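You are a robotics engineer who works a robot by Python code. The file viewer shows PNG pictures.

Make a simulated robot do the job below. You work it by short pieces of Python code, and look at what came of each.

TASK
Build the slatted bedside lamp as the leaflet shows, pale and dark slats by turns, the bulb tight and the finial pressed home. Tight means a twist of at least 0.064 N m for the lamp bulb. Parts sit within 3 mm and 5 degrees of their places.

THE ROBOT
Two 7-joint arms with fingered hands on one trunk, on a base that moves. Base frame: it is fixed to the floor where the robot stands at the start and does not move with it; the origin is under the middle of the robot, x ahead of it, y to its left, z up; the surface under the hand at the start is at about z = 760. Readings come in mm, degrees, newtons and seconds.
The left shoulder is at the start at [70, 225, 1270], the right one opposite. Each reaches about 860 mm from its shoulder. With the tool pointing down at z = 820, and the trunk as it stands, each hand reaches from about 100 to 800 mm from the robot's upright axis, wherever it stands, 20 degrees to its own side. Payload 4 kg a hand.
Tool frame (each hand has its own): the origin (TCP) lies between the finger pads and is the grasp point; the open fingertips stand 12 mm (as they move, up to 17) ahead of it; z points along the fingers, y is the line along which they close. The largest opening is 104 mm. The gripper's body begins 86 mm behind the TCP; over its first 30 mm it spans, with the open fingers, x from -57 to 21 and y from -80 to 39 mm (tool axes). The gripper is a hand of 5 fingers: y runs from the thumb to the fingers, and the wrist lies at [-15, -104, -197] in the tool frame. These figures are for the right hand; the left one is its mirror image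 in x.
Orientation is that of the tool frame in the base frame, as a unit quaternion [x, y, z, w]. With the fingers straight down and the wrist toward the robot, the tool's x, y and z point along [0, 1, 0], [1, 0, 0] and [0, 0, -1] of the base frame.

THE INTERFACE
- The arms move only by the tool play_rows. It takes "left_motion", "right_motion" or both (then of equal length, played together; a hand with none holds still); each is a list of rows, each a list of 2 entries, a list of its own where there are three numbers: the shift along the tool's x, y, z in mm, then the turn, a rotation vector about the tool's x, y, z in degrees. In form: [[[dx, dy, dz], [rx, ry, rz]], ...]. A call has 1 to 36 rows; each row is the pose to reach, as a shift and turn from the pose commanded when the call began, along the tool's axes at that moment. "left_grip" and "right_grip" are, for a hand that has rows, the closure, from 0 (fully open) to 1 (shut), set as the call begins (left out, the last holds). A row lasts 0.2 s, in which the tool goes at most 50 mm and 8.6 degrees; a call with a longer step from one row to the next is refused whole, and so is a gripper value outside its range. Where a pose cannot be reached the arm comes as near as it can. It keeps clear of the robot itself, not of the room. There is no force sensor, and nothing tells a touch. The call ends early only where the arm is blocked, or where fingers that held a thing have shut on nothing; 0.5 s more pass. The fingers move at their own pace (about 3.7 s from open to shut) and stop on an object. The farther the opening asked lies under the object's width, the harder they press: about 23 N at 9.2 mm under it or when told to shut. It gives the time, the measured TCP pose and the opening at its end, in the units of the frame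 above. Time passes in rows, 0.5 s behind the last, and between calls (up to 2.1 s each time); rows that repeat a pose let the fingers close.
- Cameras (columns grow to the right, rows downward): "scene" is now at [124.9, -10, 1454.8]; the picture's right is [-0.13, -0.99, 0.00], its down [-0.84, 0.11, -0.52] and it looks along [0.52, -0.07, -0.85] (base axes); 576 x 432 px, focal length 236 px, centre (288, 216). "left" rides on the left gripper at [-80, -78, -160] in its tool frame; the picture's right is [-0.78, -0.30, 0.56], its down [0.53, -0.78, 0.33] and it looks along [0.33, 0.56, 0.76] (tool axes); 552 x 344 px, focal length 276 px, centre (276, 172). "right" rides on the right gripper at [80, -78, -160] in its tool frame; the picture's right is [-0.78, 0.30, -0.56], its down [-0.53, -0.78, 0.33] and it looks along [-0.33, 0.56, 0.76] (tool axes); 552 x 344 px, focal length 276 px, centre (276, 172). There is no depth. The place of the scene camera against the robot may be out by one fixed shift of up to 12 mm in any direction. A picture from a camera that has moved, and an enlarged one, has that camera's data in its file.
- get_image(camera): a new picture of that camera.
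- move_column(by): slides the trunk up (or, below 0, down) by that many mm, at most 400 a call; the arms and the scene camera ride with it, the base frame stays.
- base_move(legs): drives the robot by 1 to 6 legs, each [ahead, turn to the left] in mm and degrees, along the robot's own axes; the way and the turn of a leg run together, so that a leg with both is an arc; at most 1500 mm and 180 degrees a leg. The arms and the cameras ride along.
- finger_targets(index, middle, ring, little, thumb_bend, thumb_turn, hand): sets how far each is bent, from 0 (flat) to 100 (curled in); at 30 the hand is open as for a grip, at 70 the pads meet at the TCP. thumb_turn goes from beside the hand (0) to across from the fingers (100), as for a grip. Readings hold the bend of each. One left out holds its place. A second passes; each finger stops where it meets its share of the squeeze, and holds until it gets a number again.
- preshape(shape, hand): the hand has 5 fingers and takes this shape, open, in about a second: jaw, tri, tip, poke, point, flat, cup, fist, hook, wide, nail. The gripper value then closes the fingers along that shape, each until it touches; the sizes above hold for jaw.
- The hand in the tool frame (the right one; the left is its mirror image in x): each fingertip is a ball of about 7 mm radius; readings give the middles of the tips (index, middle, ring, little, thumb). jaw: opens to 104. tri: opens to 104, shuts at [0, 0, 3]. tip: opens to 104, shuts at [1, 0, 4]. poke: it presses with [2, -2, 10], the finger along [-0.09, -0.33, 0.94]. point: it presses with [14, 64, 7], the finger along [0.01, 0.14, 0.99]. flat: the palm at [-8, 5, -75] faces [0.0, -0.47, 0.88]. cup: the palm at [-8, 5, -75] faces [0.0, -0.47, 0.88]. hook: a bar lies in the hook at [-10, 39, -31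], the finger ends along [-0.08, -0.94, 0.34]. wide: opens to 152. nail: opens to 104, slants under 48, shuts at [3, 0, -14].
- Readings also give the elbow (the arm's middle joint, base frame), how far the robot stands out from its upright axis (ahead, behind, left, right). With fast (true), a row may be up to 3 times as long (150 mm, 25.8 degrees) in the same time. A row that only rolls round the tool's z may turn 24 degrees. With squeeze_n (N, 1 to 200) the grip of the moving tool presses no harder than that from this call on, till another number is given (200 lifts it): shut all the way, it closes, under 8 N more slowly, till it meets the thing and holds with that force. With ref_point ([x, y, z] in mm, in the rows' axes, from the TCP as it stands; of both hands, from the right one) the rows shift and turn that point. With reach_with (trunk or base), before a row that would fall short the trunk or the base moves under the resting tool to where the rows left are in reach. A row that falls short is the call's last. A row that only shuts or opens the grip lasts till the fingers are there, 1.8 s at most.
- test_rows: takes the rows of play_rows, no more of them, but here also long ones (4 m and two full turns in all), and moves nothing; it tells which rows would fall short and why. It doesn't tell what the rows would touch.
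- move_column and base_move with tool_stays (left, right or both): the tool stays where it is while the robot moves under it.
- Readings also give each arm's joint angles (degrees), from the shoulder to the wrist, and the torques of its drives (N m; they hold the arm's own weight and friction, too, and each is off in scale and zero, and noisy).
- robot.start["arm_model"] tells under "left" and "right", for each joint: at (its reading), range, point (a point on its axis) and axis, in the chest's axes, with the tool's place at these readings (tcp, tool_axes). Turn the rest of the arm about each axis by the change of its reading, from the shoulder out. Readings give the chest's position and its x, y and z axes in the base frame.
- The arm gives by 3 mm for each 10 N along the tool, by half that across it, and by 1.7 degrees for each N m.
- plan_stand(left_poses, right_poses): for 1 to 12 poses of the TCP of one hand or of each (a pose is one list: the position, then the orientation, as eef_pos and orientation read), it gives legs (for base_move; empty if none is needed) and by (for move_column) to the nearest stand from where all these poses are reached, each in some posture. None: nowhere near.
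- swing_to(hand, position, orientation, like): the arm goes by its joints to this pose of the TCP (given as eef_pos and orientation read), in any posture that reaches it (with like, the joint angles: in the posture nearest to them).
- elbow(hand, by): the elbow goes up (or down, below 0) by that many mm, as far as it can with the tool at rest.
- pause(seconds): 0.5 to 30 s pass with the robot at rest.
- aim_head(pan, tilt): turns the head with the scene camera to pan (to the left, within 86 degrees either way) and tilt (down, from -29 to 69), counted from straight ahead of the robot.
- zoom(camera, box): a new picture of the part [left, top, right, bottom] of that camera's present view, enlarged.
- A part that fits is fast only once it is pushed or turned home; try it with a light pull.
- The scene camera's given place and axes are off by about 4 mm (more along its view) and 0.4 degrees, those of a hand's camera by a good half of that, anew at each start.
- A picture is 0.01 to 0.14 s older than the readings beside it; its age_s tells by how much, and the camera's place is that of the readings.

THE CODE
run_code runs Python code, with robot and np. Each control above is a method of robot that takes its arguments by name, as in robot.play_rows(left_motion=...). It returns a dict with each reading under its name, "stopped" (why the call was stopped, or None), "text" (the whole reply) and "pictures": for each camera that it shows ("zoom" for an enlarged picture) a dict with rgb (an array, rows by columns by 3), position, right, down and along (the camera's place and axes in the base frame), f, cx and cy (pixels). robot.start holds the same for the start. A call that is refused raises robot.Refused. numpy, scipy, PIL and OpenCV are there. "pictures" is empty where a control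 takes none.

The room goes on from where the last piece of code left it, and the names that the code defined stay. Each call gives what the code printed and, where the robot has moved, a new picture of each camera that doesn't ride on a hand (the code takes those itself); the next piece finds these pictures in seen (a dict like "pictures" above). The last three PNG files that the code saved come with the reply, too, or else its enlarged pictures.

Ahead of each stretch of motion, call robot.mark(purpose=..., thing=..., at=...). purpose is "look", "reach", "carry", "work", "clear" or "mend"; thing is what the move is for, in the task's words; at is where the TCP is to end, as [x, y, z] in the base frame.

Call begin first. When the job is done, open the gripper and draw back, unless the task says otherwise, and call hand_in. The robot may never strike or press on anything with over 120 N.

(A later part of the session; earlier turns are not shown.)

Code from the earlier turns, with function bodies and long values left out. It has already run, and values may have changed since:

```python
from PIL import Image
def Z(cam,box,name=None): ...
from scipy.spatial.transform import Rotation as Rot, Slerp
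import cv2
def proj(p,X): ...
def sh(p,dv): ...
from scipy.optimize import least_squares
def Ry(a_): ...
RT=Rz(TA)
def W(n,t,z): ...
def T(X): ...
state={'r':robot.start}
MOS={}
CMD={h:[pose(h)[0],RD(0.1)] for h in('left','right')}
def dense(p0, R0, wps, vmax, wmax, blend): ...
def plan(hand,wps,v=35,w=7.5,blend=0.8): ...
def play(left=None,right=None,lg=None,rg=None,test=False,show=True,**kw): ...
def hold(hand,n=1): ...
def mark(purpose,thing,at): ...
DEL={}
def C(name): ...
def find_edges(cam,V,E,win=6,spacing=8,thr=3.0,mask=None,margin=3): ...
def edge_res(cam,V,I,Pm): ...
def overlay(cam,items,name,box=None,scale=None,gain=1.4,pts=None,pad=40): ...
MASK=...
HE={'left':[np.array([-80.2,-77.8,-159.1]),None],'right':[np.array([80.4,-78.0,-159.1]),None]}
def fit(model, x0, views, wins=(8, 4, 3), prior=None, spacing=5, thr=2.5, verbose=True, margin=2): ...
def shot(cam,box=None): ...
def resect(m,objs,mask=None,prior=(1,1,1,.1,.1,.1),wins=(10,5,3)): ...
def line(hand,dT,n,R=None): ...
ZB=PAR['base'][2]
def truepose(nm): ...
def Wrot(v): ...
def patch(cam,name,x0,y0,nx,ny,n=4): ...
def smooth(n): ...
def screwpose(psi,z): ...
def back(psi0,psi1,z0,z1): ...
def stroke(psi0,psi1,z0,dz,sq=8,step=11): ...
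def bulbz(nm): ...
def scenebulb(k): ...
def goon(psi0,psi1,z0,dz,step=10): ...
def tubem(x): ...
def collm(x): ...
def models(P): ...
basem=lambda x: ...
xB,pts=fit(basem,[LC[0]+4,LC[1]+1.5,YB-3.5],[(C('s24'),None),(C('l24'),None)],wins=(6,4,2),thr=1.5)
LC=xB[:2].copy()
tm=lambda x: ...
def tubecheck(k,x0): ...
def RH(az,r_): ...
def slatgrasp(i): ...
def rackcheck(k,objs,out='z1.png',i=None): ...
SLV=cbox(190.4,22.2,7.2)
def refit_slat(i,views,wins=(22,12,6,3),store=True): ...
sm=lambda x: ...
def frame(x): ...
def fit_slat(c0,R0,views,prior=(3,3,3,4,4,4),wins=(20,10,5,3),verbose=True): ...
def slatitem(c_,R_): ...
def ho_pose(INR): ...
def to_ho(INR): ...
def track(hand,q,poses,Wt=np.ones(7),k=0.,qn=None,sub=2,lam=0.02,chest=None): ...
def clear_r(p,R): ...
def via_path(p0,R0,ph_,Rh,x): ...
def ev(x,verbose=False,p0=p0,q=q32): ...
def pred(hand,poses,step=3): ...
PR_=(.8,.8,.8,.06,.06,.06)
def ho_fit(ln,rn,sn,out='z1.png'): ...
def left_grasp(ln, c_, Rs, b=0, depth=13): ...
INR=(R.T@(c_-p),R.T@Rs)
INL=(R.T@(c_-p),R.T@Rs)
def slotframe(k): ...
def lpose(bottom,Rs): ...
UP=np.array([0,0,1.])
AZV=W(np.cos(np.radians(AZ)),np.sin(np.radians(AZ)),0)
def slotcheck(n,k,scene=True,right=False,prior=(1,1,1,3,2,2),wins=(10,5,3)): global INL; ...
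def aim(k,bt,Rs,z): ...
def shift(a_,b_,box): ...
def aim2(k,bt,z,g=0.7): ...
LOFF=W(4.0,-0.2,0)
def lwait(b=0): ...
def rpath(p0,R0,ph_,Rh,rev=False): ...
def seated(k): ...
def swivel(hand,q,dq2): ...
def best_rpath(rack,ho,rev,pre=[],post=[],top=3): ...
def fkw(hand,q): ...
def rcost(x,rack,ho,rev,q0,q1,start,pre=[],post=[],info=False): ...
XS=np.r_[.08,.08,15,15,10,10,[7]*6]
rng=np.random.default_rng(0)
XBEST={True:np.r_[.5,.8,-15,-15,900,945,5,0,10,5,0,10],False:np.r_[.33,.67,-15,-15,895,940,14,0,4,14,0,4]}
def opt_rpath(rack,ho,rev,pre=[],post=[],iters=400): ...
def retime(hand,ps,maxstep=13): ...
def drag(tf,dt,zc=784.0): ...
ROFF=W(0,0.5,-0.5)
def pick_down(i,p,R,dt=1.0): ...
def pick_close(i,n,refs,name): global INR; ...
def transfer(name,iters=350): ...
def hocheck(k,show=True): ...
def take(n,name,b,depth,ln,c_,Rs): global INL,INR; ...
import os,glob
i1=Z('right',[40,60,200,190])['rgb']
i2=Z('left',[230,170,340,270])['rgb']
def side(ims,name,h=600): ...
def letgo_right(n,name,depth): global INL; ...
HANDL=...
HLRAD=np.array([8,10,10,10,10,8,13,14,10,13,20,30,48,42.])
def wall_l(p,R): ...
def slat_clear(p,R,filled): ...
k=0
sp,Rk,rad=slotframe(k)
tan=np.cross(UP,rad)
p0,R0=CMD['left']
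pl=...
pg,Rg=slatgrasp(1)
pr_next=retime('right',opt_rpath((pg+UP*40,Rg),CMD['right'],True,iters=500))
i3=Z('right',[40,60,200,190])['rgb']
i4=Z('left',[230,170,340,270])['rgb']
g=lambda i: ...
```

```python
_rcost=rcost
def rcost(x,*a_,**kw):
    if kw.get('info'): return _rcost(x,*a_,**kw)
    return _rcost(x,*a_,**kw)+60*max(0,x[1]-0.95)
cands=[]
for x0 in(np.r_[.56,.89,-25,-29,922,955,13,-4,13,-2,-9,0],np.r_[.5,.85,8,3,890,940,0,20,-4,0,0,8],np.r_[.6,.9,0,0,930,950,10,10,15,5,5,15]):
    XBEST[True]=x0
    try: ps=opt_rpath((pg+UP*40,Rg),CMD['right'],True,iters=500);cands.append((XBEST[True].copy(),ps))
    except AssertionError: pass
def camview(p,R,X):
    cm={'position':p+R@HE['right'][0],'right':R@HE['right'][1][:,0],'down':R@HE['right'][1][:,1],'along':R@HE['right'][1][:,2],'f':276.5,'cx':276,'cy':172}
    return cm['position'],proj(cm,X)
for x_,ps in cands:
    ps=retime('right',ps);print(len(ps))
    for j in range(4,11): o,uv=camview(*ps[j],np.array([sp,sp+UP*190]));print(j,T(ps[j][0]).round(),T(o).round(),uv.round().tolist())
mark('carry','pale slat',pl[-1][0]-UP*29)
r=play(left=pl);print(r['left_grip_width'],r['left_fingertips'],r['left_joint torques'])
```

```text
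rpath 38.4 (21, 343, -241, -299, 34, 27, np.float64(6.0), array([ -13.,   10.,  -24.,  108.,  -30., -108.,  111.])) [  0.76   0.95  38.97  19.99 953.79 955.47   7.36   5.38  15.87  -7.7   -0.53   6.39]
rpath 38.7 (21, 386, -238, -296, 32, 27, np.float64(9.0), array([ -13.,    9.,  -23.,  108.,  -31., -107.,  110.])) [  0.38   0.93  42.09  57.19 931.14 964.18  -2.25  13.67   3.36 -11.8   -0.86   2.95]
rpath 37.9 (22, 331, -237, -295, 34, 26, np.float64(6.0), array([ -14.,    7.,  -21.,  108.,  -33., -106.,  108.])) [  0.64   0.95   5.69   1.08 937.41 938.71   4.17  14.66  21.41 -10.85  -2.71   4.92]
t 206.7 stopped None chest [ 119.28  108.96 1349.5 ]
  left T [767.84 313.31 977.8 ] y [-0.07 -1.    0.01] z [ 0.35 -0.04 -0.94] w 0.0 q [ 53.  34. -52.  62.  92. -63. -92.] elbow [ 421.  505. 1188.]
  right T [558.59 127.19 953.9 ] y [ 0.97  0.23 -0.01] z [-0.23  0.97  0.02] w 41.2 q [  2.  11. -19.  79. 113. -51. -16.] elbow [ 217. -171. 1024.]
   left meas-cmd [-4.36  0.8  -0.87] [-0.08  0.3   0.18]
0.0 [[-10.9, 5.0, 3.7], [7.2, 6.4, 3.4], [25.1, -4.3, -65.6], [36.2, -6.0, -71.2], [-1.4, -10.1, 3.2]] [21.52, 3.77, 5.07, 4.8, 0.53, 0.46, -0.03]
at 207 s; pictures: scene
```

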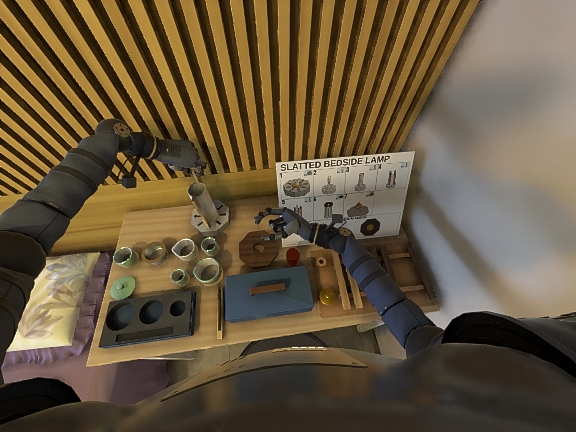

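```python
def opt_rpath(rack,ho,rev,pre=[],post=[],iters=400):
    q0=state['r']['right_joint angles'];q1=swivel('right',q0,5);args=(rack,ho,rev,q0,q1,CMD['right'],pre,post)
    x=XBEST[rev].copy();fb=rcost(x,*args)
    for i in range(iters):
        y=x+XS*rng.normal(size=12)*(rng.random(12)<0.4)*(1-0.7*i/iters);fy=rcost(y,*args)
        if fy<fb: x,fb=y,fy
    XBEST[rev]=x;cost,ps,info=rcost(x,*args,info=True);print('rpath',round(cost,1),info,x.round(2));assert info[3]>-305 and info[4]>15
    return ps
pr_next=retime('right',opt_rpath((pg+UP*40,Rg),CMD['right'],True,iters=100))
def viewstop(ps,sp):
    for j,(p,R) in enumerate(ps):
        o,uv=camview(p,R,np.array([sp,sp+UP*190]))
        if uv[0,0]<255: print(j,T(o).round(),uv.round().tolist());return j+1
j=viewstop(pr_next,sp)
mark('reach','pale slat',pg)
r=play(right=pr_next[:j],rg=0.745);pr_next=pr_next[j:]
SLC=lambda zlo:np.array([[max(v[0],zlo),v[1],v[2]] for v in SLV])
def occl(cam,filled):
    o=cam['position']
    def mk(p,X):
        dv=o-X;oc=(X-W(LC[0],LC[1],0))[:2];a_=dv[:2]@dv[:2];b_=oc@dv[:2];dsc=b_*b_-a_*(oc@oc-29.8**2)
        if dsc>0:
            s_=(-b_-np.sqrt(dsc))/a_
            if s_>0 and X[2]+s_*dv[2]<949: return False
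        for kk in filled:
            sp_,Rk_=SF[kk];q=(X-sp_)@Rk_;d_=dv@Rk_;hb=np.array([168,12.3,4.8]);t1=(-hb-q)/d_;t2=(hb-q)/d_
            if max(np.minimum(t1,t2).max(),0)<np.maximum(t1,t2).min(): return False
        return X[2]>ZB-2.5
    SF={kk:slotframe(kk)[:2] for kk in filled};return mk
FILLED=[4]
def slotcheck(n,k,scene=True,right=False,prior=(.5,.7,.7,3,2,2),wins=(10,5,3)):
    global INL
    ln,sn,rn='l%d'%n,'s%d'%n,'r%d'%n;patch('left',ln,245,130,2,2);m=MOS[ln];m2=patch('left','tmp',245,258,2,1);m['rgb'][1208:]=m2['rgb'][1208:];vs=[ln]
    DEL[ln]=resect(MOS[ln],['base'],occl(C(ln),FILLED+[k]),prior=PR_,wins=(6,3,2))
    if scene: patch('scene',sn,150,150,1,1);DEL[sn]=resect(MOS[sn],['base'],occl(C(sn),FILLED+[k]),prior=PR_,wins=(4,2));vs.append(sn)
    if right:
        u=proj(shot('right'),slotframe(k)[0]+UP*70);patch('right',rn,int(np.clip(u[0]-138,0,276)),int(np.clip(u[1]-86,0,172)),2,2);DEL[rn]=resect(MOS[rn],['base'],occl(C(rn),FILLED+[k]),prior=PR_,wins=(8,4,2));vs.append(rn)
    p,R=truepose(ln);c0=p+R@INL[0];R0=R@INL[1];pv=c0+R0[:,0]*82
    def ps(x): Rn=R0@Rot.from_rotvec(np.radians(x[3:])).as_matrix();return pv+R0@x[:3]-Rn[:,0]*82,Rn
    x,pts=fit(lambda x:slatitem(*ps(x)),np.zeros(6),[(C(v),occl(C(v),FILLED)) for v in vs],prior=prior,wins=wins,spacing=6,thr=1.5)
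    c_,Rs=ps(x);INL=(R.T@(c_-p),R.T@Rs);sp,Rk,rad=slotframe(k);bt=c_-Rs[:,0]*95.2;tan=np.cross(UP,rad);B=np.stack([rad,tan,UP])
    print('true-cmd',T(p-CMD['left'][0]),'foot in tool',INL[0]-INL[1][:,0]*95.2,'\nFOOT (rad,tan,z)',B@(bt-sp),'rot',B@np.degrees(Rot.from_matrix(Rs@Rk.T).as_rotvec()))
    side([overlay(C(v),slatitem(c_,Rs)+basem(xB),None,pad=15,pts=pt) for v,pt in zip(vs,pts)],'z1.png',640);return bt,Rs
bt,Rs=slotcheck(63,0,right=True)
```

```text
rpath 37.9 (22, 331, -237, -295, 34, 26, np.float64(6.0), array([ -14.,    7.,  -21.,  108.,  -33., -106.,  108.])) [  0.64   0.95   5.69   1.08 937.41 938.71   4.17  14.66  21.41 -10.85  -2.71   4.92]
7 [ 495.    6. 1093.] [[243.0, 143.0], [152.0, 70.0]]
t 208.6 stopped None chest [ 117.68  109.56 1349.4 ]
  left T [765.54 313.2  977.7 ] y [-0.07 -1.    0.01] z [ 0.35 -0.04 -0.94] w 0.0 q [ 53.  34. -54.  62.  94. -62. -92.] elbow [ 421.  508. 1191.]
  right T [554.37 114.41 945.2 ] y [ 0.97 -0.1  -0.21] z [ 0.01  0.93 -0.38] w 27.1 q [ -5.  19. -27. 106.  46. -33.  51.] elbow [ 178. -215. 1033.]
   right meas-cmd [ 1.09 -2.22  1.01] [-0.1   0.01 -0.02]
fit [ 1.29  1.54 -1.17 -1.73  0.26 -0.  ] +- [0.08 0.06 0.04 0.24 0.04 0.05] ['v0/0 n110 0.16', 'v1/0 n18 0.39', 'v2/0 n107 0.29']
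true-cmd [-5.63  1.16 -0.44] foot in tool [-63.07  -3.72 166.71] 
FOOT (rad,tan,z) [-3.17  1.39  5.85] rot [-0.21  0.14 -1.6 ]
at 209 s; pictures: scene, z1.png
```

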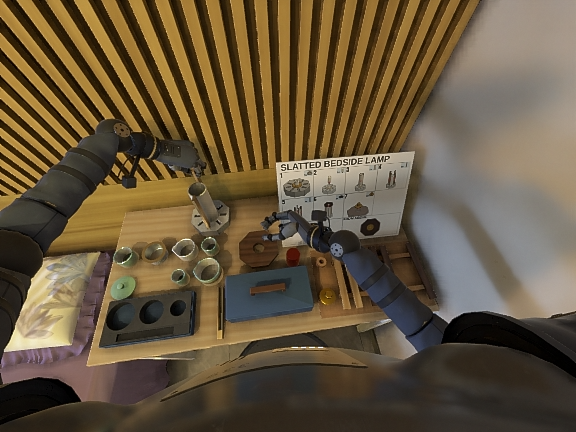

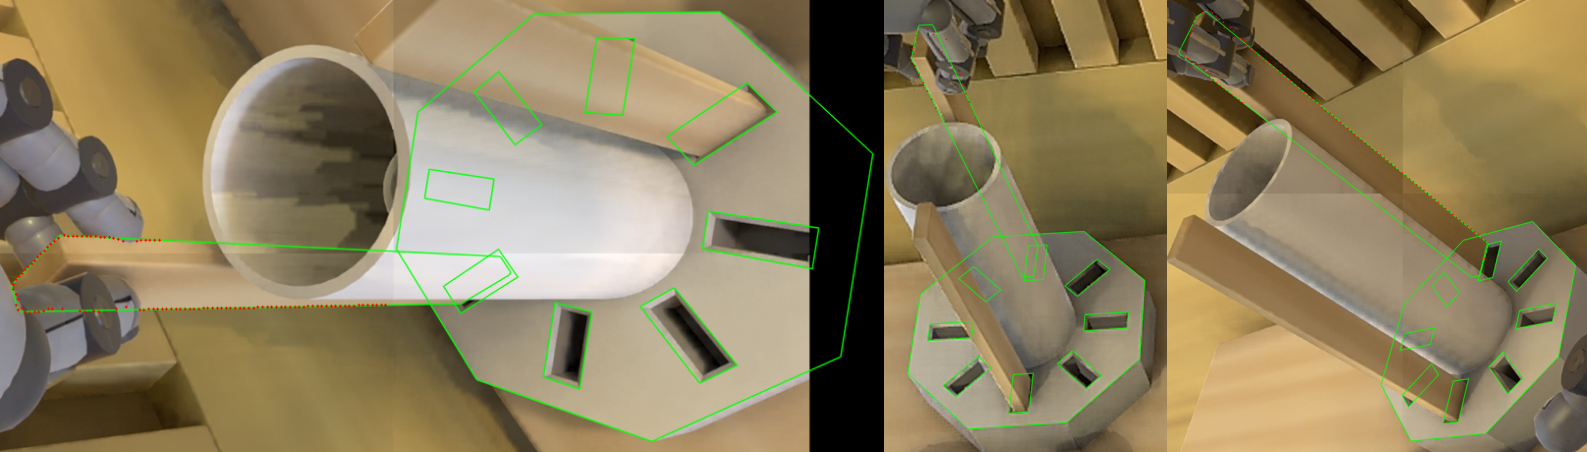

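```python
def centre(n,k,z,name,**kw):
    global bt,Rs
    mark('carry',name,aim(k,bt,Rs,-24)[0])
    r=play(left=plan('left',[aim(k,bt,Rs,z)],v=2.2,blend=0.3),show=False);print(r['t'],r['left_joint torques'])
    bt,Rs=slotcheck(n,k,**kw)
    return np.linalg.norm((bt-slotframe(k)[0])[:2])
centre(64,0,2.0,'pale slat',right=True)
side([overlay(C(v),slatitem(bt+Rs[:,0]*95.2,Rs),None,box=[*(proj(C(v),sp)-70),*(proj(C(v),sp)+70)]) for v in('l64','r64')],'z2.png')
```

```text
left meas-cmd [-4.58  0.89 -1.02] [ 0.38  0.52 -0.  ]
209.7 [22.62, 3.64, 5.64, 4.14, 0.64, 0.29, -0.1]
fit [ 0.43  0.35 -0.21 -0.05  0.13  0.12] +- [0.09 0.06 0.04 0.24 0.07 0.07] ['v0/0 n76 0.47', 'v1/0 n19 0.53', 'v2/0 n100 0.21']
true-cmd [-4.41  0.29 -0.69] foot in tool [-62.89  -3.54 166.32] 
FOOT (rad,tan,z) [ 0.19 -0.24  2.19] rot [ 0.06  0.24 -0.23]
at 210 s; pictures: scene, z1.png, z2.png
```

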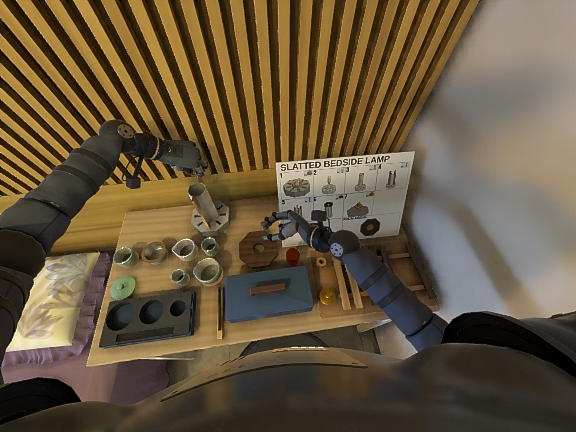

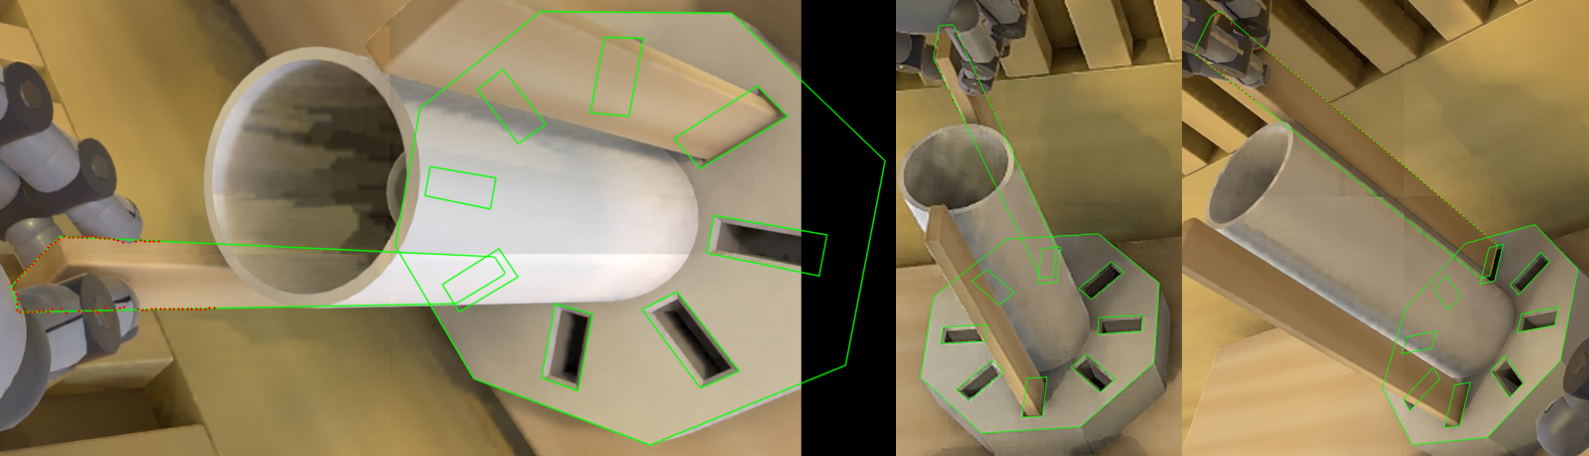

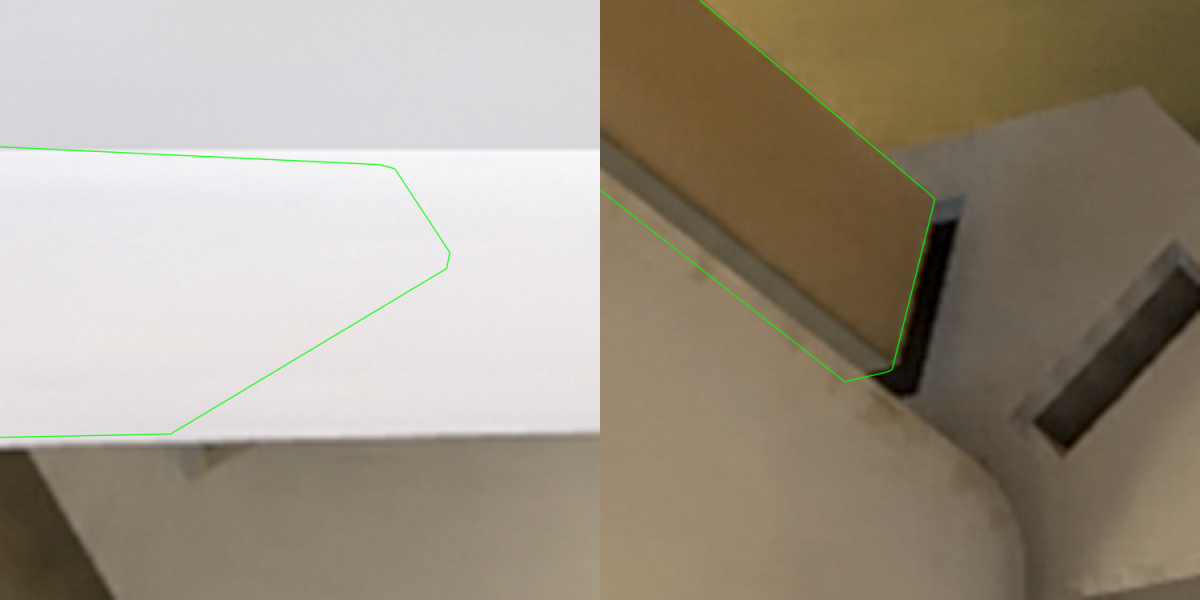

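```python
def enter(k,zin=-3.8):
    sp,Rk,rad=slotframe(k);tq=np.array(state['r']['left_joint torques']);d_=T(sp-bt);d_[:2]*=0.6;d_[2]+=zin
    r=play(left=line('left',d_,max(3,int(abs(d_[2])/1.3))),show=False);dq=np.array(r['left_joint torques'])-tq;print('enter dq',dq);return tq,dq
def free(dq): return dq[0]+dq[2]+dq[3]>-3.2
tq,dq=enter(0)
bt,Rs=slotcheck(65,0,right=True)
if free(dq) and T(bt)[2]<ZB-2.7:
    p0,R0=CMD['left'];dz=T(bt)[2]-(ZB-25.3)
    r=play(left=plan('left',[(p0-UP*(dz-4),R0),(p0-UP*dz,R0,0.5)],v=4.5,blend=0.3),show=False);print('seat dq',np.array(r['left_joint torques'])-tq)
    Z('right',[100,40,300,165],'z2.png')
```

```text
left meas-cmd [-4.01 -0.41 -0.02] [ 0.27  0.39 -0.03]
enter dq [-0.99 -0.87 -0.33  0.25 -0.07  0.1   0.01]
fit [-0.26 -0.22  0.18 -0.33 -0.22 -0.13] +- [0.08 0.06 0.04 0.28 0.09 0.08] ['v0/0 n68 0.33', 'v1/0 n17 0.67', 'v2/0 n93 0.11']
true-cmd [-4.4   0.91 -0.65] foot in tool [-63.14  -4.06 166.5 ] 
FOOT (rad,tan,z) [ 0.32  0.83 -4.02] rot [ 0.22  0.23 -0.45]
   left meas-cmd [-4.11 -0.42  2.85] [0.25 0.27 0.08]
seat dq [-3.7  -0.8  -1.51 -0.59 -0.3  -0.04  0.04]
at 212 s; pictures: scene, z1.png, z2.png
```

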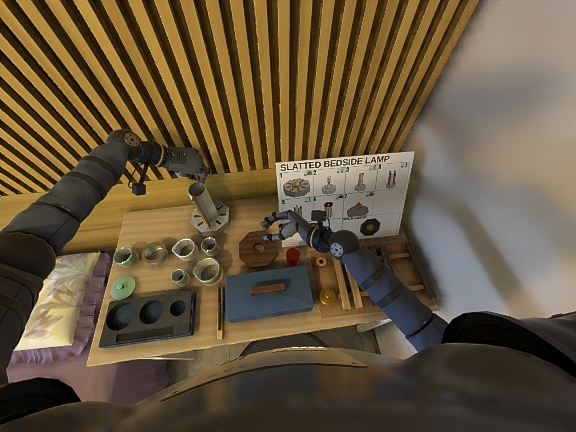

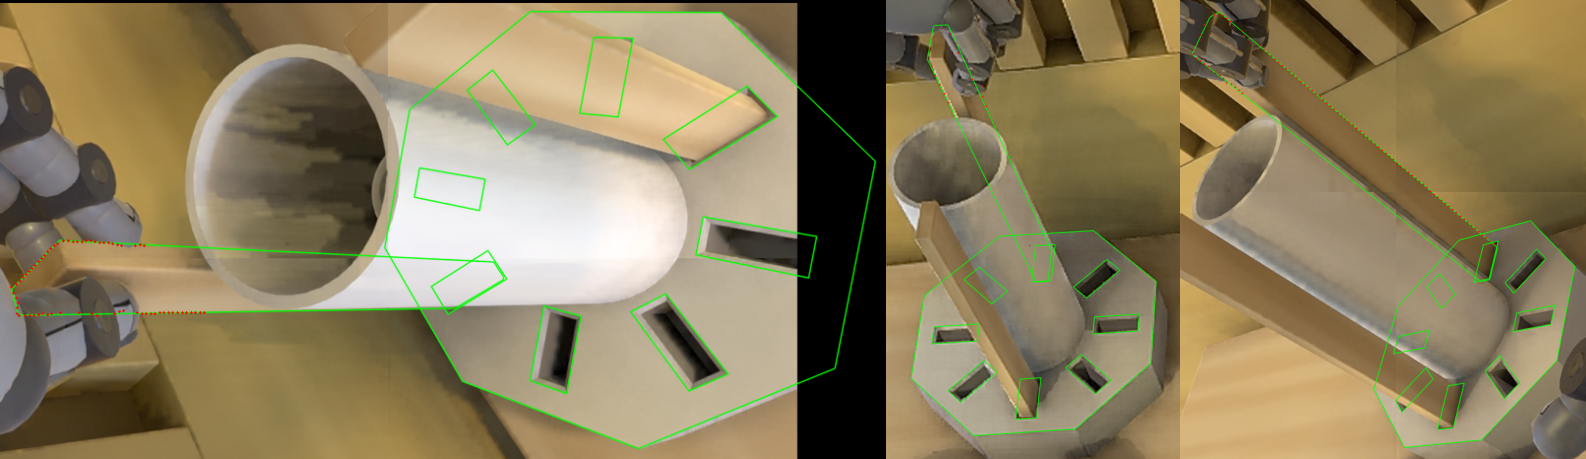

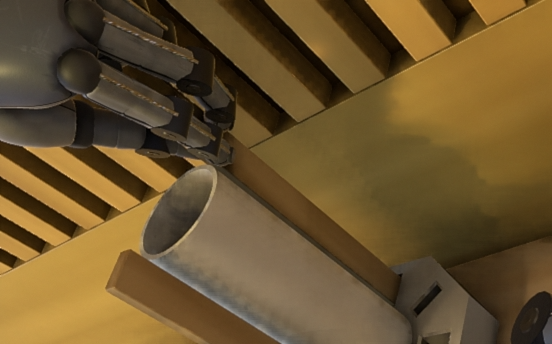

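```python
def leave(name,b,grip=0.78,up=35):
    p0,R0=CMD['left'];pw,Rw=lwait(b);sl=Slerp([0,1],Rot.from_matrix([R0,Rw]))
    pm=(p0+pw)/2;pm[2]=1075
    pl=[(p0+UP*1.5,R0)]*2+dense(p0+UP*1.5,R0,[(p0+UP*up,R0,0.5),(pm,sl(0.5).as_matrix()),(pw,Rw)],35,7.6,0.8);pred('left',pl)
    n,tx=play(left=pl,test=True);assert tx.startswith('every row'),tx
    mark('clear',name,pw);r=play(left=pl,lg=grip);assert not r['stopped']
def lampcheck(nm,ks):
    c_=C(nm);DEL[nm]=resect(MOS[nm],['base'],occl(c_,FILLED),prior=PR_,wins=(6,3,2))
    return overlay(C(nm),sum([slatitem(*seated(k)) for k in ks],[])+basem(xB),None,pad=20)
leave('pale slat',0);FILLED=[4,0]
patch('right','r66',60,20,2,2);patch('scene','s66',150,150,1,1)
side([lampcheck('r66',FILLED),lampcheck('s66',FILLED)],'z2.png')
def to_rack(pr,i,name,grip):
    pg,Rg=slatgrasp(i);pr=pr[:-1]+dense(*pr[-2],[(pg+UP*17+ROFF,Rg)],9,7,0.4)
    assert pred('right',pr)>-290
    n,tx=play(right=pr,test=True);assert tx.startswith('every row'),tx
    mark('reach',name,pg);r=play(right=pr,rg=grip);assert not r['stopped'];print(r['right_fingertips'])
to_rack(pr_next,1,'pale slat',0.775)
p,R=rackcheck(67,[0,1,2,3])
```

```text
pred left 16 elbow t 494.0 536.0 qmin [ 52.  31. -61.  57.  72. -71. -95.] qmax [ 57.  40. -53. 115.  93. -60.  -5.] step 10.0 end [ 57.  34. -61. 115.  72. -71.  -5.]
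t 216.1 stopped None chest [ 119.82  108.63 1349.5 ]
  left T [ 557.73  129.09 1097.8 ] y [ 0.26 -0.96 -0.01] z [-0.    0.01 -1.  ] w 20.8 q [ 57.  34. -61. 116.  71. -72.  -4.] elbow [ 428.  508. 1204.]
  right T [554.89 114.28 945.  ] y [ 0.97 -0.1  -0.21] z [ 0.01  0.93 -0.38] w 27.1 q [ -5.  20. -27. 106.  46. -33.  51.] elbow [ 179. -216. 1035.]
   left meas-cmd [-3.27 -1.01 -0.2 ] [0.31 0.18 0.15]
 pred right 20 elbow t -193.0 -144.0 qmin [ -14.    6.  -24.  104.  -33. -106.   57.] qmax [ -2.  15. -21. 121.  33. -40. 111.] step 10.0 end [ -14.    7.  -21.  104.  -33. -102.  111.]
t 220.4 stopped None chest [ 119.81  108.73 1349.6 ]
  left T [ 557.92  129.22 1097.9 ] y [ 0.26 -0.96 -0.01] z [-0.    0.01 -1.  ] w 20.8 q [ 57.  34. -61. 116.  71. -72.  -4.] elbow [ 428.  508. 1204.]
  right T [ 428.14 -137.17  798.4 ] y [-0.03 -1.    0.  ] z [ 0.  0. -1.] w 21.7 q [ -12.   12.  -26.  104.  -28. -105.  115.] elbow [ 143. -176. 1029.]
   right meas-cmd [ 1.43 -0.13  0.6 ] [ 0.    0.   -0.25]
[[9.3, 19.0, 4.5], [-8.0, 18.0, 3.5], [-24.6, -7.2, -54.4], [-35.6, -7.9, -61.7], [-0.2, -20.8, 3.1]]
[-1.29  1.29 -1.25  0.03  0.04  0.07] true [ 427.02 -135.27  797.32] true-cmd [ 0.3   1.78 -0.48] [-0.09  0.14 -0.24]
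at 220 s; pictures: scene, z2.png, z1.png
```

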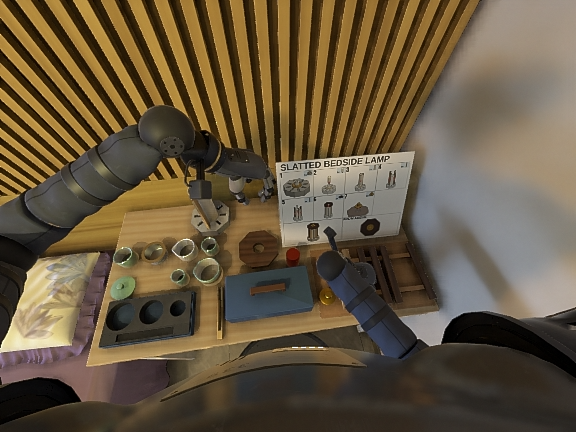

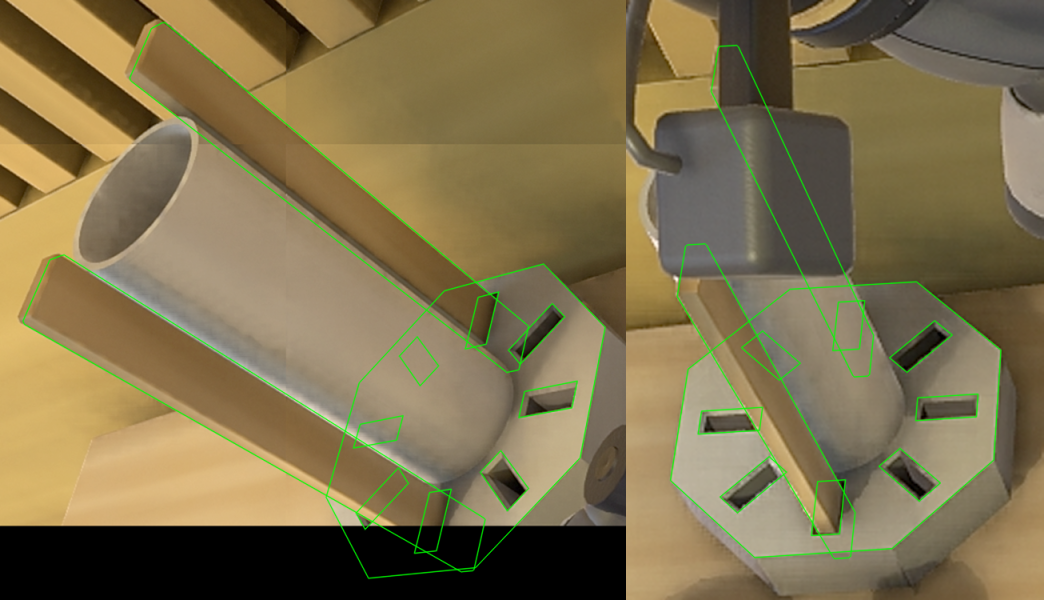

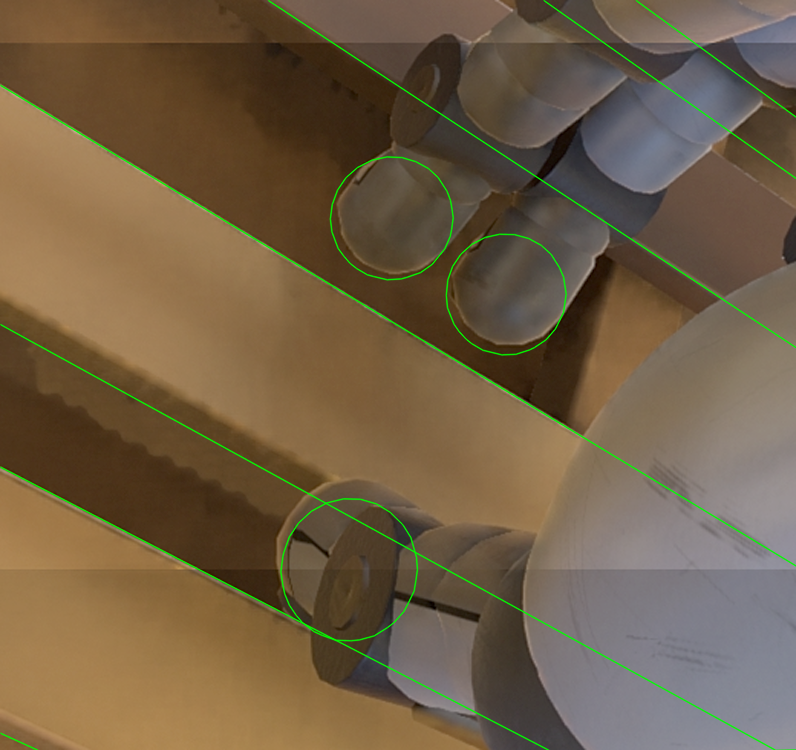

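```python
dq=pick_down(1,p,R,0.4)
if dq[3]>-1.2:
    pick_close(1,68,[2,3],'pale slat')
else: rackcheck(68,[2,3],i=1)
```

```text
right meas-cmd [ 0.67 -0.11  0.92] [-0.1   0.25  0.08]
dq [ 0.6  -0.26  0.02 -0.87 -0.05  0.08  0.14] [[9.3, 19.0, 4.5], [-7.5, 18.5, 3.6]]
   right meas-cmd [0.86 0.01 0.82] [-0.1   0.25  0.08]
16.3 [[8.7, 15.3, 3.5], [-8.8, 15.1, 3.6], [-25.6, -6.9, -62.2], [-35.5, -7.7, -67.0], [-0.1, -16.9, 2.8]]
   right meas-cmd [ 2.45 -0.58  1.82] [-0.1   0.25  0.08]
16.3 [[8.7, 15.3, 3.5], [-8.8, 15.1, 3.6], [-25.1, -5.0, -65.8], [-37.2, -4.7, -70.8], [-0.1, -16.9, 2.8]]
[-2.24 -0.2   0.03 -0.03 -0.06  0.05] true [ 429.42 -138.71  822.16] true-cmd [3.02 0.2  0.18] [-0.03  0.24  0.09]
fit [-0.53 -1.24  0.04  1.05  1.03 -0.99] +- [0.14 0.27 0.62 1.23 0.32 0.14] ['v0/0 n197 0.07']
[14.49  0.85  3.76] [1.04 1.04 0.01]
at 225 s; pictures: scene, z1.png
```

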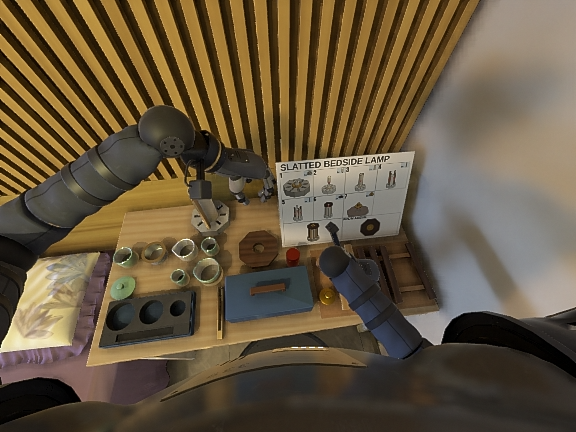

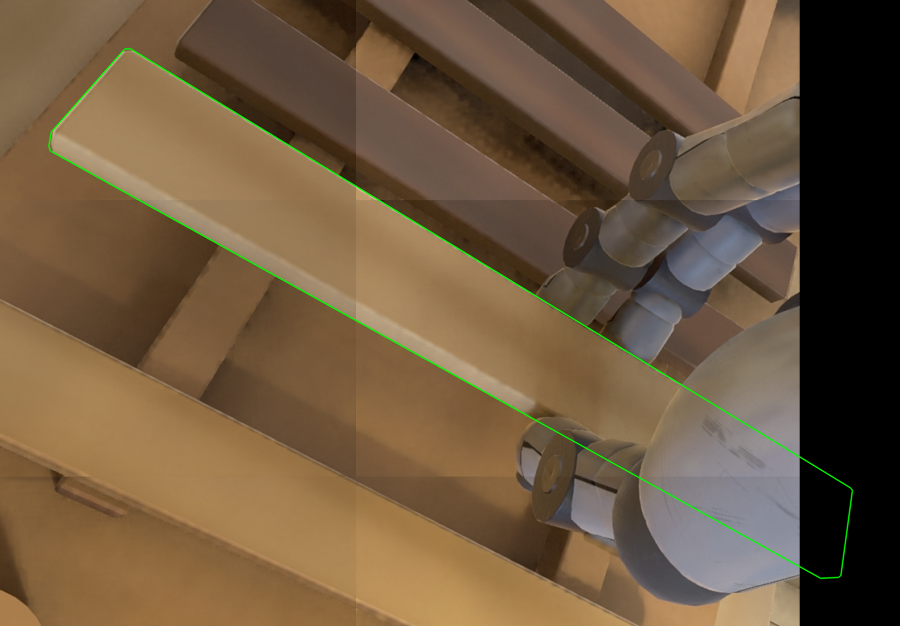

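```python
GX=1.2
def left_grasp(ln,c_,Rs,b=0,depth=13):
    Rl=np.stack([np.cross(Rs[:,2],-Rs[:,0]),Rs[:,2],-Rs[:,0]],1)@Ry(b)
    pt=c_+Rs[:,0]*(95.2-depth)-Rl@np.array([GX,-1.0,3.6])
    p,R=truepose(ln);return pt+(CMD['left'][0]-p),CMD['left'][1]@R.T@Rl
def take(n,name,b,depth):
    global INR,INL
    ln,rn,sn=hocheck(n);c_,Rs=ho_fit(ln,rn,sn)
    pg,Rg=left_grasp(ln,c_,Rs,b,depth);assert np.linalg.norm((pg-CMD['left'][0])[:2])<9
    pl=plan('left',[(pg+Rs[:,0]*(depth+10),Rg),(pg,Rg,0.8)],v=14,blend=0.5)
    mark('reach',name,pg);r=play(left=pl,show=False)
    p,R=truepose(rn);INR=(R.T@(c_-p),R.T@Rs)
    ln,rn,sn=hocheck(n+1);c_,Rs=ho_fit(ln,rn,sn)
    pg,Rg=left_grasp(ln,c_,Rs,b,depth);e_=np.linalg.norm(pg-CMD['left'][0]);print('centring',T(pg-CMD['left'][0]));assert e_<5
    r=play(left=[(pg,Rg) if e_>0.9 else tuple(CMD['left'])]*5,lg=1,squeeze_n=200,show=False);print(r['t'],r['left_grip_width'],r['left_fingertips'])
    ln,rn,sn=hocheck(n+2);c_,Rs=ho_fit(ln,rn,sn,'z1.png')
    p,R=truepose(ln);v=R.T@(c_+Rs[:,0]*(95.2-depth)-p);print('in tool',v)
    side([g(Z('right',[40,60,200,190])['rgb']),g(Z('left',[230,170,340,270])['rgb'])],'z2.png',400)
    assert r['left_grip_width']<8 and np.linalg.norm(v-[GX,-1,3.6])<2.2
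    letgo_right(n+3,name,depth)
transfer('pale slat',500)
take(69,'pale slat',0,12)
```

```text
rpath 20.7 (22, 326, -232, -259, 27, 13, np.float64(5.0), array([ -0.,   5., -11.,  79., 104., -58., -14.])) [  0.27   0.73  10.67  22.9  871.59 924.38 -10.82  14.72  -0.29  -9.54  15.26  20.35]
t 229.5 stopped None chest [ 119.77  108.32 1349.4 ]
  left T [ 557.86  128.91 1097.8 ] y [ 0.26 -0.96 -0.01] z [-0.    0.01 -1.  ] w 20.8 q [ 57.  34. -61. 116.  71. -72.  -4.] elbow [ 428.  508. 1204.]
  right T [556.93 126.06 955.  ] y [ 0.97  0.24 -0.  ] z [-0.24  0.97  0.02] w 16.3 q [  1.  10. -18.  79. 111. -52. -16.] elbow [ 214. -167. 1021.]
   right meas-cmd [-0.08 -0.64 -0.25] [0.15 0.13 0.1 ]
[[8.7, 15.3, 3.5], [-8.8, 15.1, 3.6], [-25.1, -5.0, -65.8], [-37.2, -4.7, -70.8], [-0.1, -16.9, 2.8]]
L true-cmd [-3.55 -1.96 -0.24] R true-cmd [ 0.15 -1.59 -0.33]
fit [-0.41  0.52  0.85  0.13 -0.47  0.16] +- [0.04 0.03 0.04 0.26 0.04 0.03] ['v0/0 n91 0.42', 'v1/0 n197 0.75', 'v2/0 n39 1.50']
slat top [ 557.05  126.85 1064.26] axis [0.002, -0.009, 1.0] az 105.1
   left meas-cmd [-3.4  -0.53  0.81] [0.08 0.11 0.19]
L true-cmd [-2.78  0.2   0.58] R true-cmd [ 0.25 -1.16 -0.35]
fit [-1.81  0.31 -0.52  0.55 -0.29  0.29] +- [0.05 0.03 0.04 0.27 0.03 0.03] ['v0/0 n109 0.43', 'v1/0 n155 1.13', 'v2/0 n39 1.01']
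slat top [ 556.4   127.22 1062.43] axis [-0.002, -0.015, 1.0] az 105.7
centring [-1.38 -1.75 -2.66]
   left meas-cmd [-3.3  -1.27 -0.23] [0.05 0.14 0.12]
232.3 3.0 [[-9.4, 9.2, 4.2], [8.2, 9.1, 4.2], [25.1, -7.1, -59.5], [36.4, -7.7, -65.7], [0.1, -8.6, 3.4]]
L true-cmd [-2.72 -0.73 -0.98] R true-cmd [ 0.23 -1.12 -0.23]
fit [-0.63  0.51  0.04 -0.74 -1.71  0.88] +- [0.08 0.02 0.03 0.23 0.03 0.03] ['v0/0 n118 0.45', 'v1/0 n171 0.88', 'v2/0 n40 0.96']
slat top [ 555.95  124.09 1063.65] axis [-0.006, -0.042, 0.999] az 104.4
in tool [0.27 0.65 0.79]
Traceback (most recent call last):
  File "code105", line 23, in <module>
    take(69,'pale slat',0,12)
    ~~~~^^^^^^^^^^^^^^^^^^^^^
  File "code105", line 20, in take
    assert r['left_grip_width']<8 and np.linalg.norm(v-[GX,-1,3.6])<2.2
           ^^^^^^^^^^^^^^^^^^^^^^^^^^^^^^^^^^^^^^^^^^^^^^^^^^^^^^^^^^^^
AssertionError
at 232 s; pictures: scene, z1.png, z2.png
```

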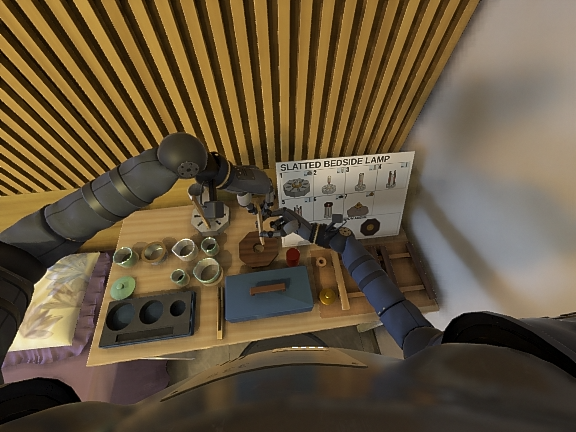

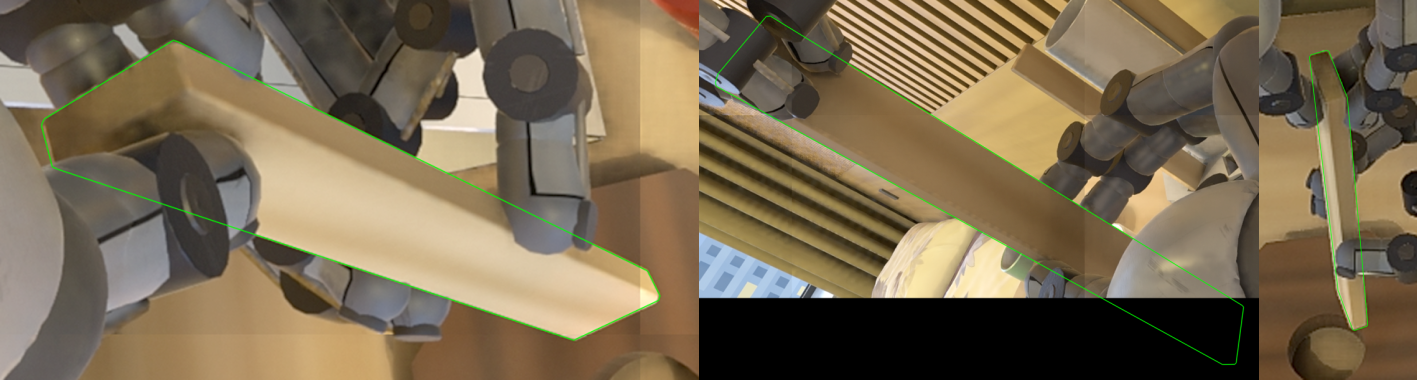

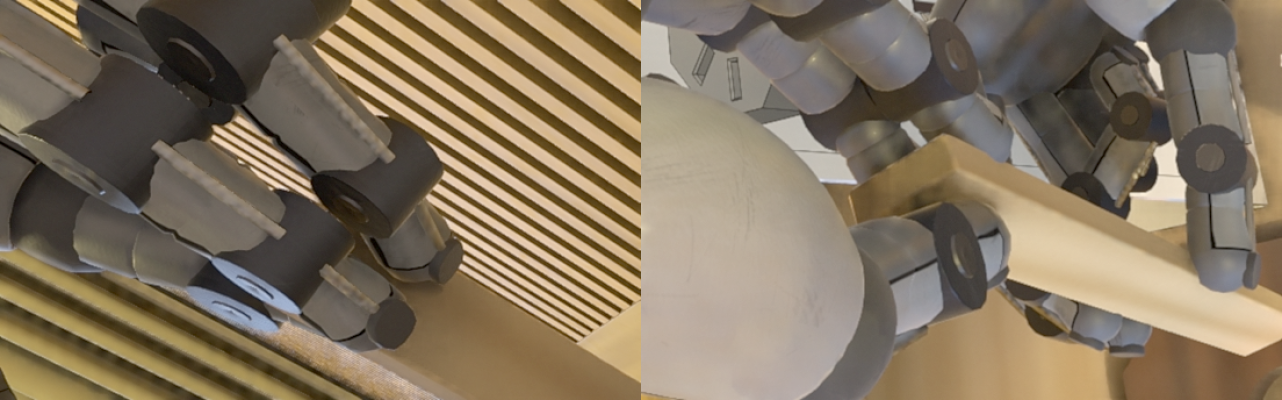

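```python
def fitn(model,x0,views,prior,nuis,wins=(14,8,4,3),spacing=7,thr=1.5):
    n=len(x0);x=np.r_[x0,np.zeros(3*len(views))];xp=x.copy();pri=np.r_[prior,np.repeat(np.maximum(nuis,1e-3),3)]
    for win in wins:
        V,E=model(x[:n])[0];OB=[find_edges(sh(c_,x[n+3*i:n+3*i+3]),V,E,win=win if c_['cam']!='scene' else max(2,win*0.5),spacing=spacing,mask=mk,thr=thr,margin=2) for i,(c_,mk) in enumerate(views)];sg=max(1,win/4)
        def f(x):
            V=model(x[:n])[0][0];out=[(x-xp)/pri]
            for i,(I,Pm) in enumerate(OB):
                if len(I): e_=edge_res(sh(views[i][0],x[n+3*i:n+3*i+3]),V,I,Pm)/sg;out.append(0.4*np.sign(e_)*np.sqrt(np.log1p(e_**2)))
            return np.concatenate(out)
        x=least_squares(f,x,max_nfev=40).x
    V=model(x[:n])[0][0]
    print('fitn',x[:n],'nuis',np.linalg.norm(x[n:].reshape(-1,3),axis=1),['n%d %.2f'%(len(I),np.median(np.abs(edge_res(sh(views[i][0],x[n+3*i:n+3*i+3]),V,I,Pm))) if len(I) else 0) for i,(I,Pm) in enumerate(OB)])
    return x[:n],[Pm for _,Pm in OB],[sh(views[i][0],x[n+3*i:n+3*i+3]) for i in range(len(views))]
def ho_fit(ln,rn,sn,out='z1.png'):
    p,R=truepose(rn);c0=p+R@INR[0];R0=R@INR[1]
    ps=lambda x:(c0+R0@x[:3],R0@Rot.from_rotvec(np.radians(x[3:])).as_matrix())
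    x,pts,cs_=fitn(lambda x:slatitem(*ps(x)),np.zeros(6),[(C(ln),None),(C(rn),MASK['r2']),(C(sn),None)],[1.5,3,3,4,4,4],[0,0.8,0.6],wins=(20,12,7,4,3))
    c_,Rs=ps(x);print('slat top',T(c_+Rs[:,0]*95.2),'axis',T(Rs[:,0]).round(3).tolist())
    side([overlay(c,slatitem(c_,Rs),None,pad=30) for c in cs_],out,380);return c_,Rs
p,R=truepose('r71');c_,Rs=ho_fit('l71','r71','s71');INR=(R.T@(c_-p),R.T@Rs)
letgo_right(72,'pale slat',12)
LOFF=W(4.2,-0.3,0.3)
def carry(k,vias,name):
    global sp,Rk,rad,tan
    sp,Rk,rad=slotframe(k);tan=np.cross(UP,rad);p0,R0=CMD['left'];Rs0=R0@INL[1];sl=Slerp([0,1],Rot.from_matrix([Rs0,Rk]))
    wp=[(p0+AZV*40,R0,0.7)]+[(*lpose(sp+rad*a_+tan*b_+UP*z_,sl(f_).as_matrix()),v_) for a_,b_,z_,f_,v_ in vias]+[(*lpose(sp+rad*2+UP*25,Rk),0.55),(*lpose(sp+rad*0.3+UP*4,Rk),0.4)]
    pl=plan('left',wp,v=32,w=7.6,blend=1.0);pred('left',pl);n,tx=play(left=pl,test=True)
    wl_=min(wall_l(p-LOFF,R) for p,R in pl);sc_=np.array([slat_clear(p,R,FILLED) for p,R in pl]);print(n,'wall',wl_,'slat',sc_[-14:].round())
    assert tx.startswith('every row') and wl_>8 and sc_.min()>4.5,tx
    mark('carry',name,pl[-1][0]-UP*28);r=play(left=pl);assert not r['stopped'];print(r['left_grip_width'],r['left_fingertips'],r['left_joint torques'])
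carry(6,[(55,-40,75,0.7,1),(18,-3,50,1,0.9)],'pale slat')
bt,Rs=slotcheck(73,6)
```

```text
fitn [-0.26  0.63 -0.06 -0.9  -1.67  0.92] nuis [0.   0.52 0.34] ['n135 0.45', 'n199 0.65', 'n44 0.62']
slat top [ 555.71  124.2  1064.02] axis [-0.007, -0.041, 0.999]
   right meas-cmd [-0.01 -0.43 -0.25] [ 0.03  0.11 -0.01]
234.2 2.8 [[-9.4, 9.2, 4.2], [8.2, 9.1, 4.2], [24.8, -4.6, -64.9], [36.7, -5.5, -69.9], [-1.4, -8.1, 1.8]]
L true-cmd [-2.81 -0.76 -0.85] R true-cmd [ 0.17 -1.27 -0.31]
fitn [ 0.1   0.31 -1.67  0.03 -1.11 -0.16] nuis [0.   0.75 0.34] ['n142 0.37', 'n207 0.41', 'n44 0.61']
slat top [ 555.69  123.9  1064.02] axis [0.001, -0.059, 0.998]
in tool [0.04 0.53 0.53] bottom [  1.03  -6.8  178.78]
 pred left 19 elbow t 503.0 539.0 qmin [ 43.  34. -64.  94.  25. -74.  -7.] qmax [ 52.  41. -55. 117.  67. -66.  49.] step 6.0 end [ 43.  34. -56.  94.  25. -68.  49.]
19 wall 49.57164686308147 slat [134. 119. 106.  92.  75.  61.  47.  34.  23.  14.   9.   6.   6.   6.]
t 238.4 stopped None chest [ 119.73  108.62 1349.9 ]
  left T [722.51 270.24 975.7 ] y [ 1.   -0.03  0.04] z [ 0.04 -0.   -1.  ] w 1.8 q [ 44.  34. -57.  95.  24. -69.  50.] elbow [ 391.  505. 1153.]
  right T [556.96 126.57 954.9 ] y [ 0.97  0.24 -0.  ] z [-0.24  0.97  0.02] w 40.8 q [  1.  10. -18.  79. 111. -52. -16.] elbow [ 214. -167. 1025.]
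   left meas-cmd [-4.34 -0.17 -1.61] [ 0.26  0.31 -0.04]
1.8 [[-9.6, 9.3, 3.5], [5.8, 8.3, 3.4], [25.3, -2.7, -66.8], [36.8, -6.4, -70.8], [-1.9, -8.0, 3.0]] [19.06, 2.07, 5.68, 5.22, -0.32, 0.51, -0.09]
fit [-0.49  1.27 -0.05  0.23  0.01 -0.27] +- [0.32 0.17 0.19 0.26 0.05 0.05] ['v0/0 n165 0.14', 'v1/0 n55 0.26']
true-cmd [-4.66  0.   -0.93] foot in tool [ -1.07  -6.87 179.27] 
FOOT (rad,tan,z) [ 2.07 -1.56  2.88] rot [-0.34 -0.06  0.32]
at 238 s; pictures: scene, z3.png, z1.png
```

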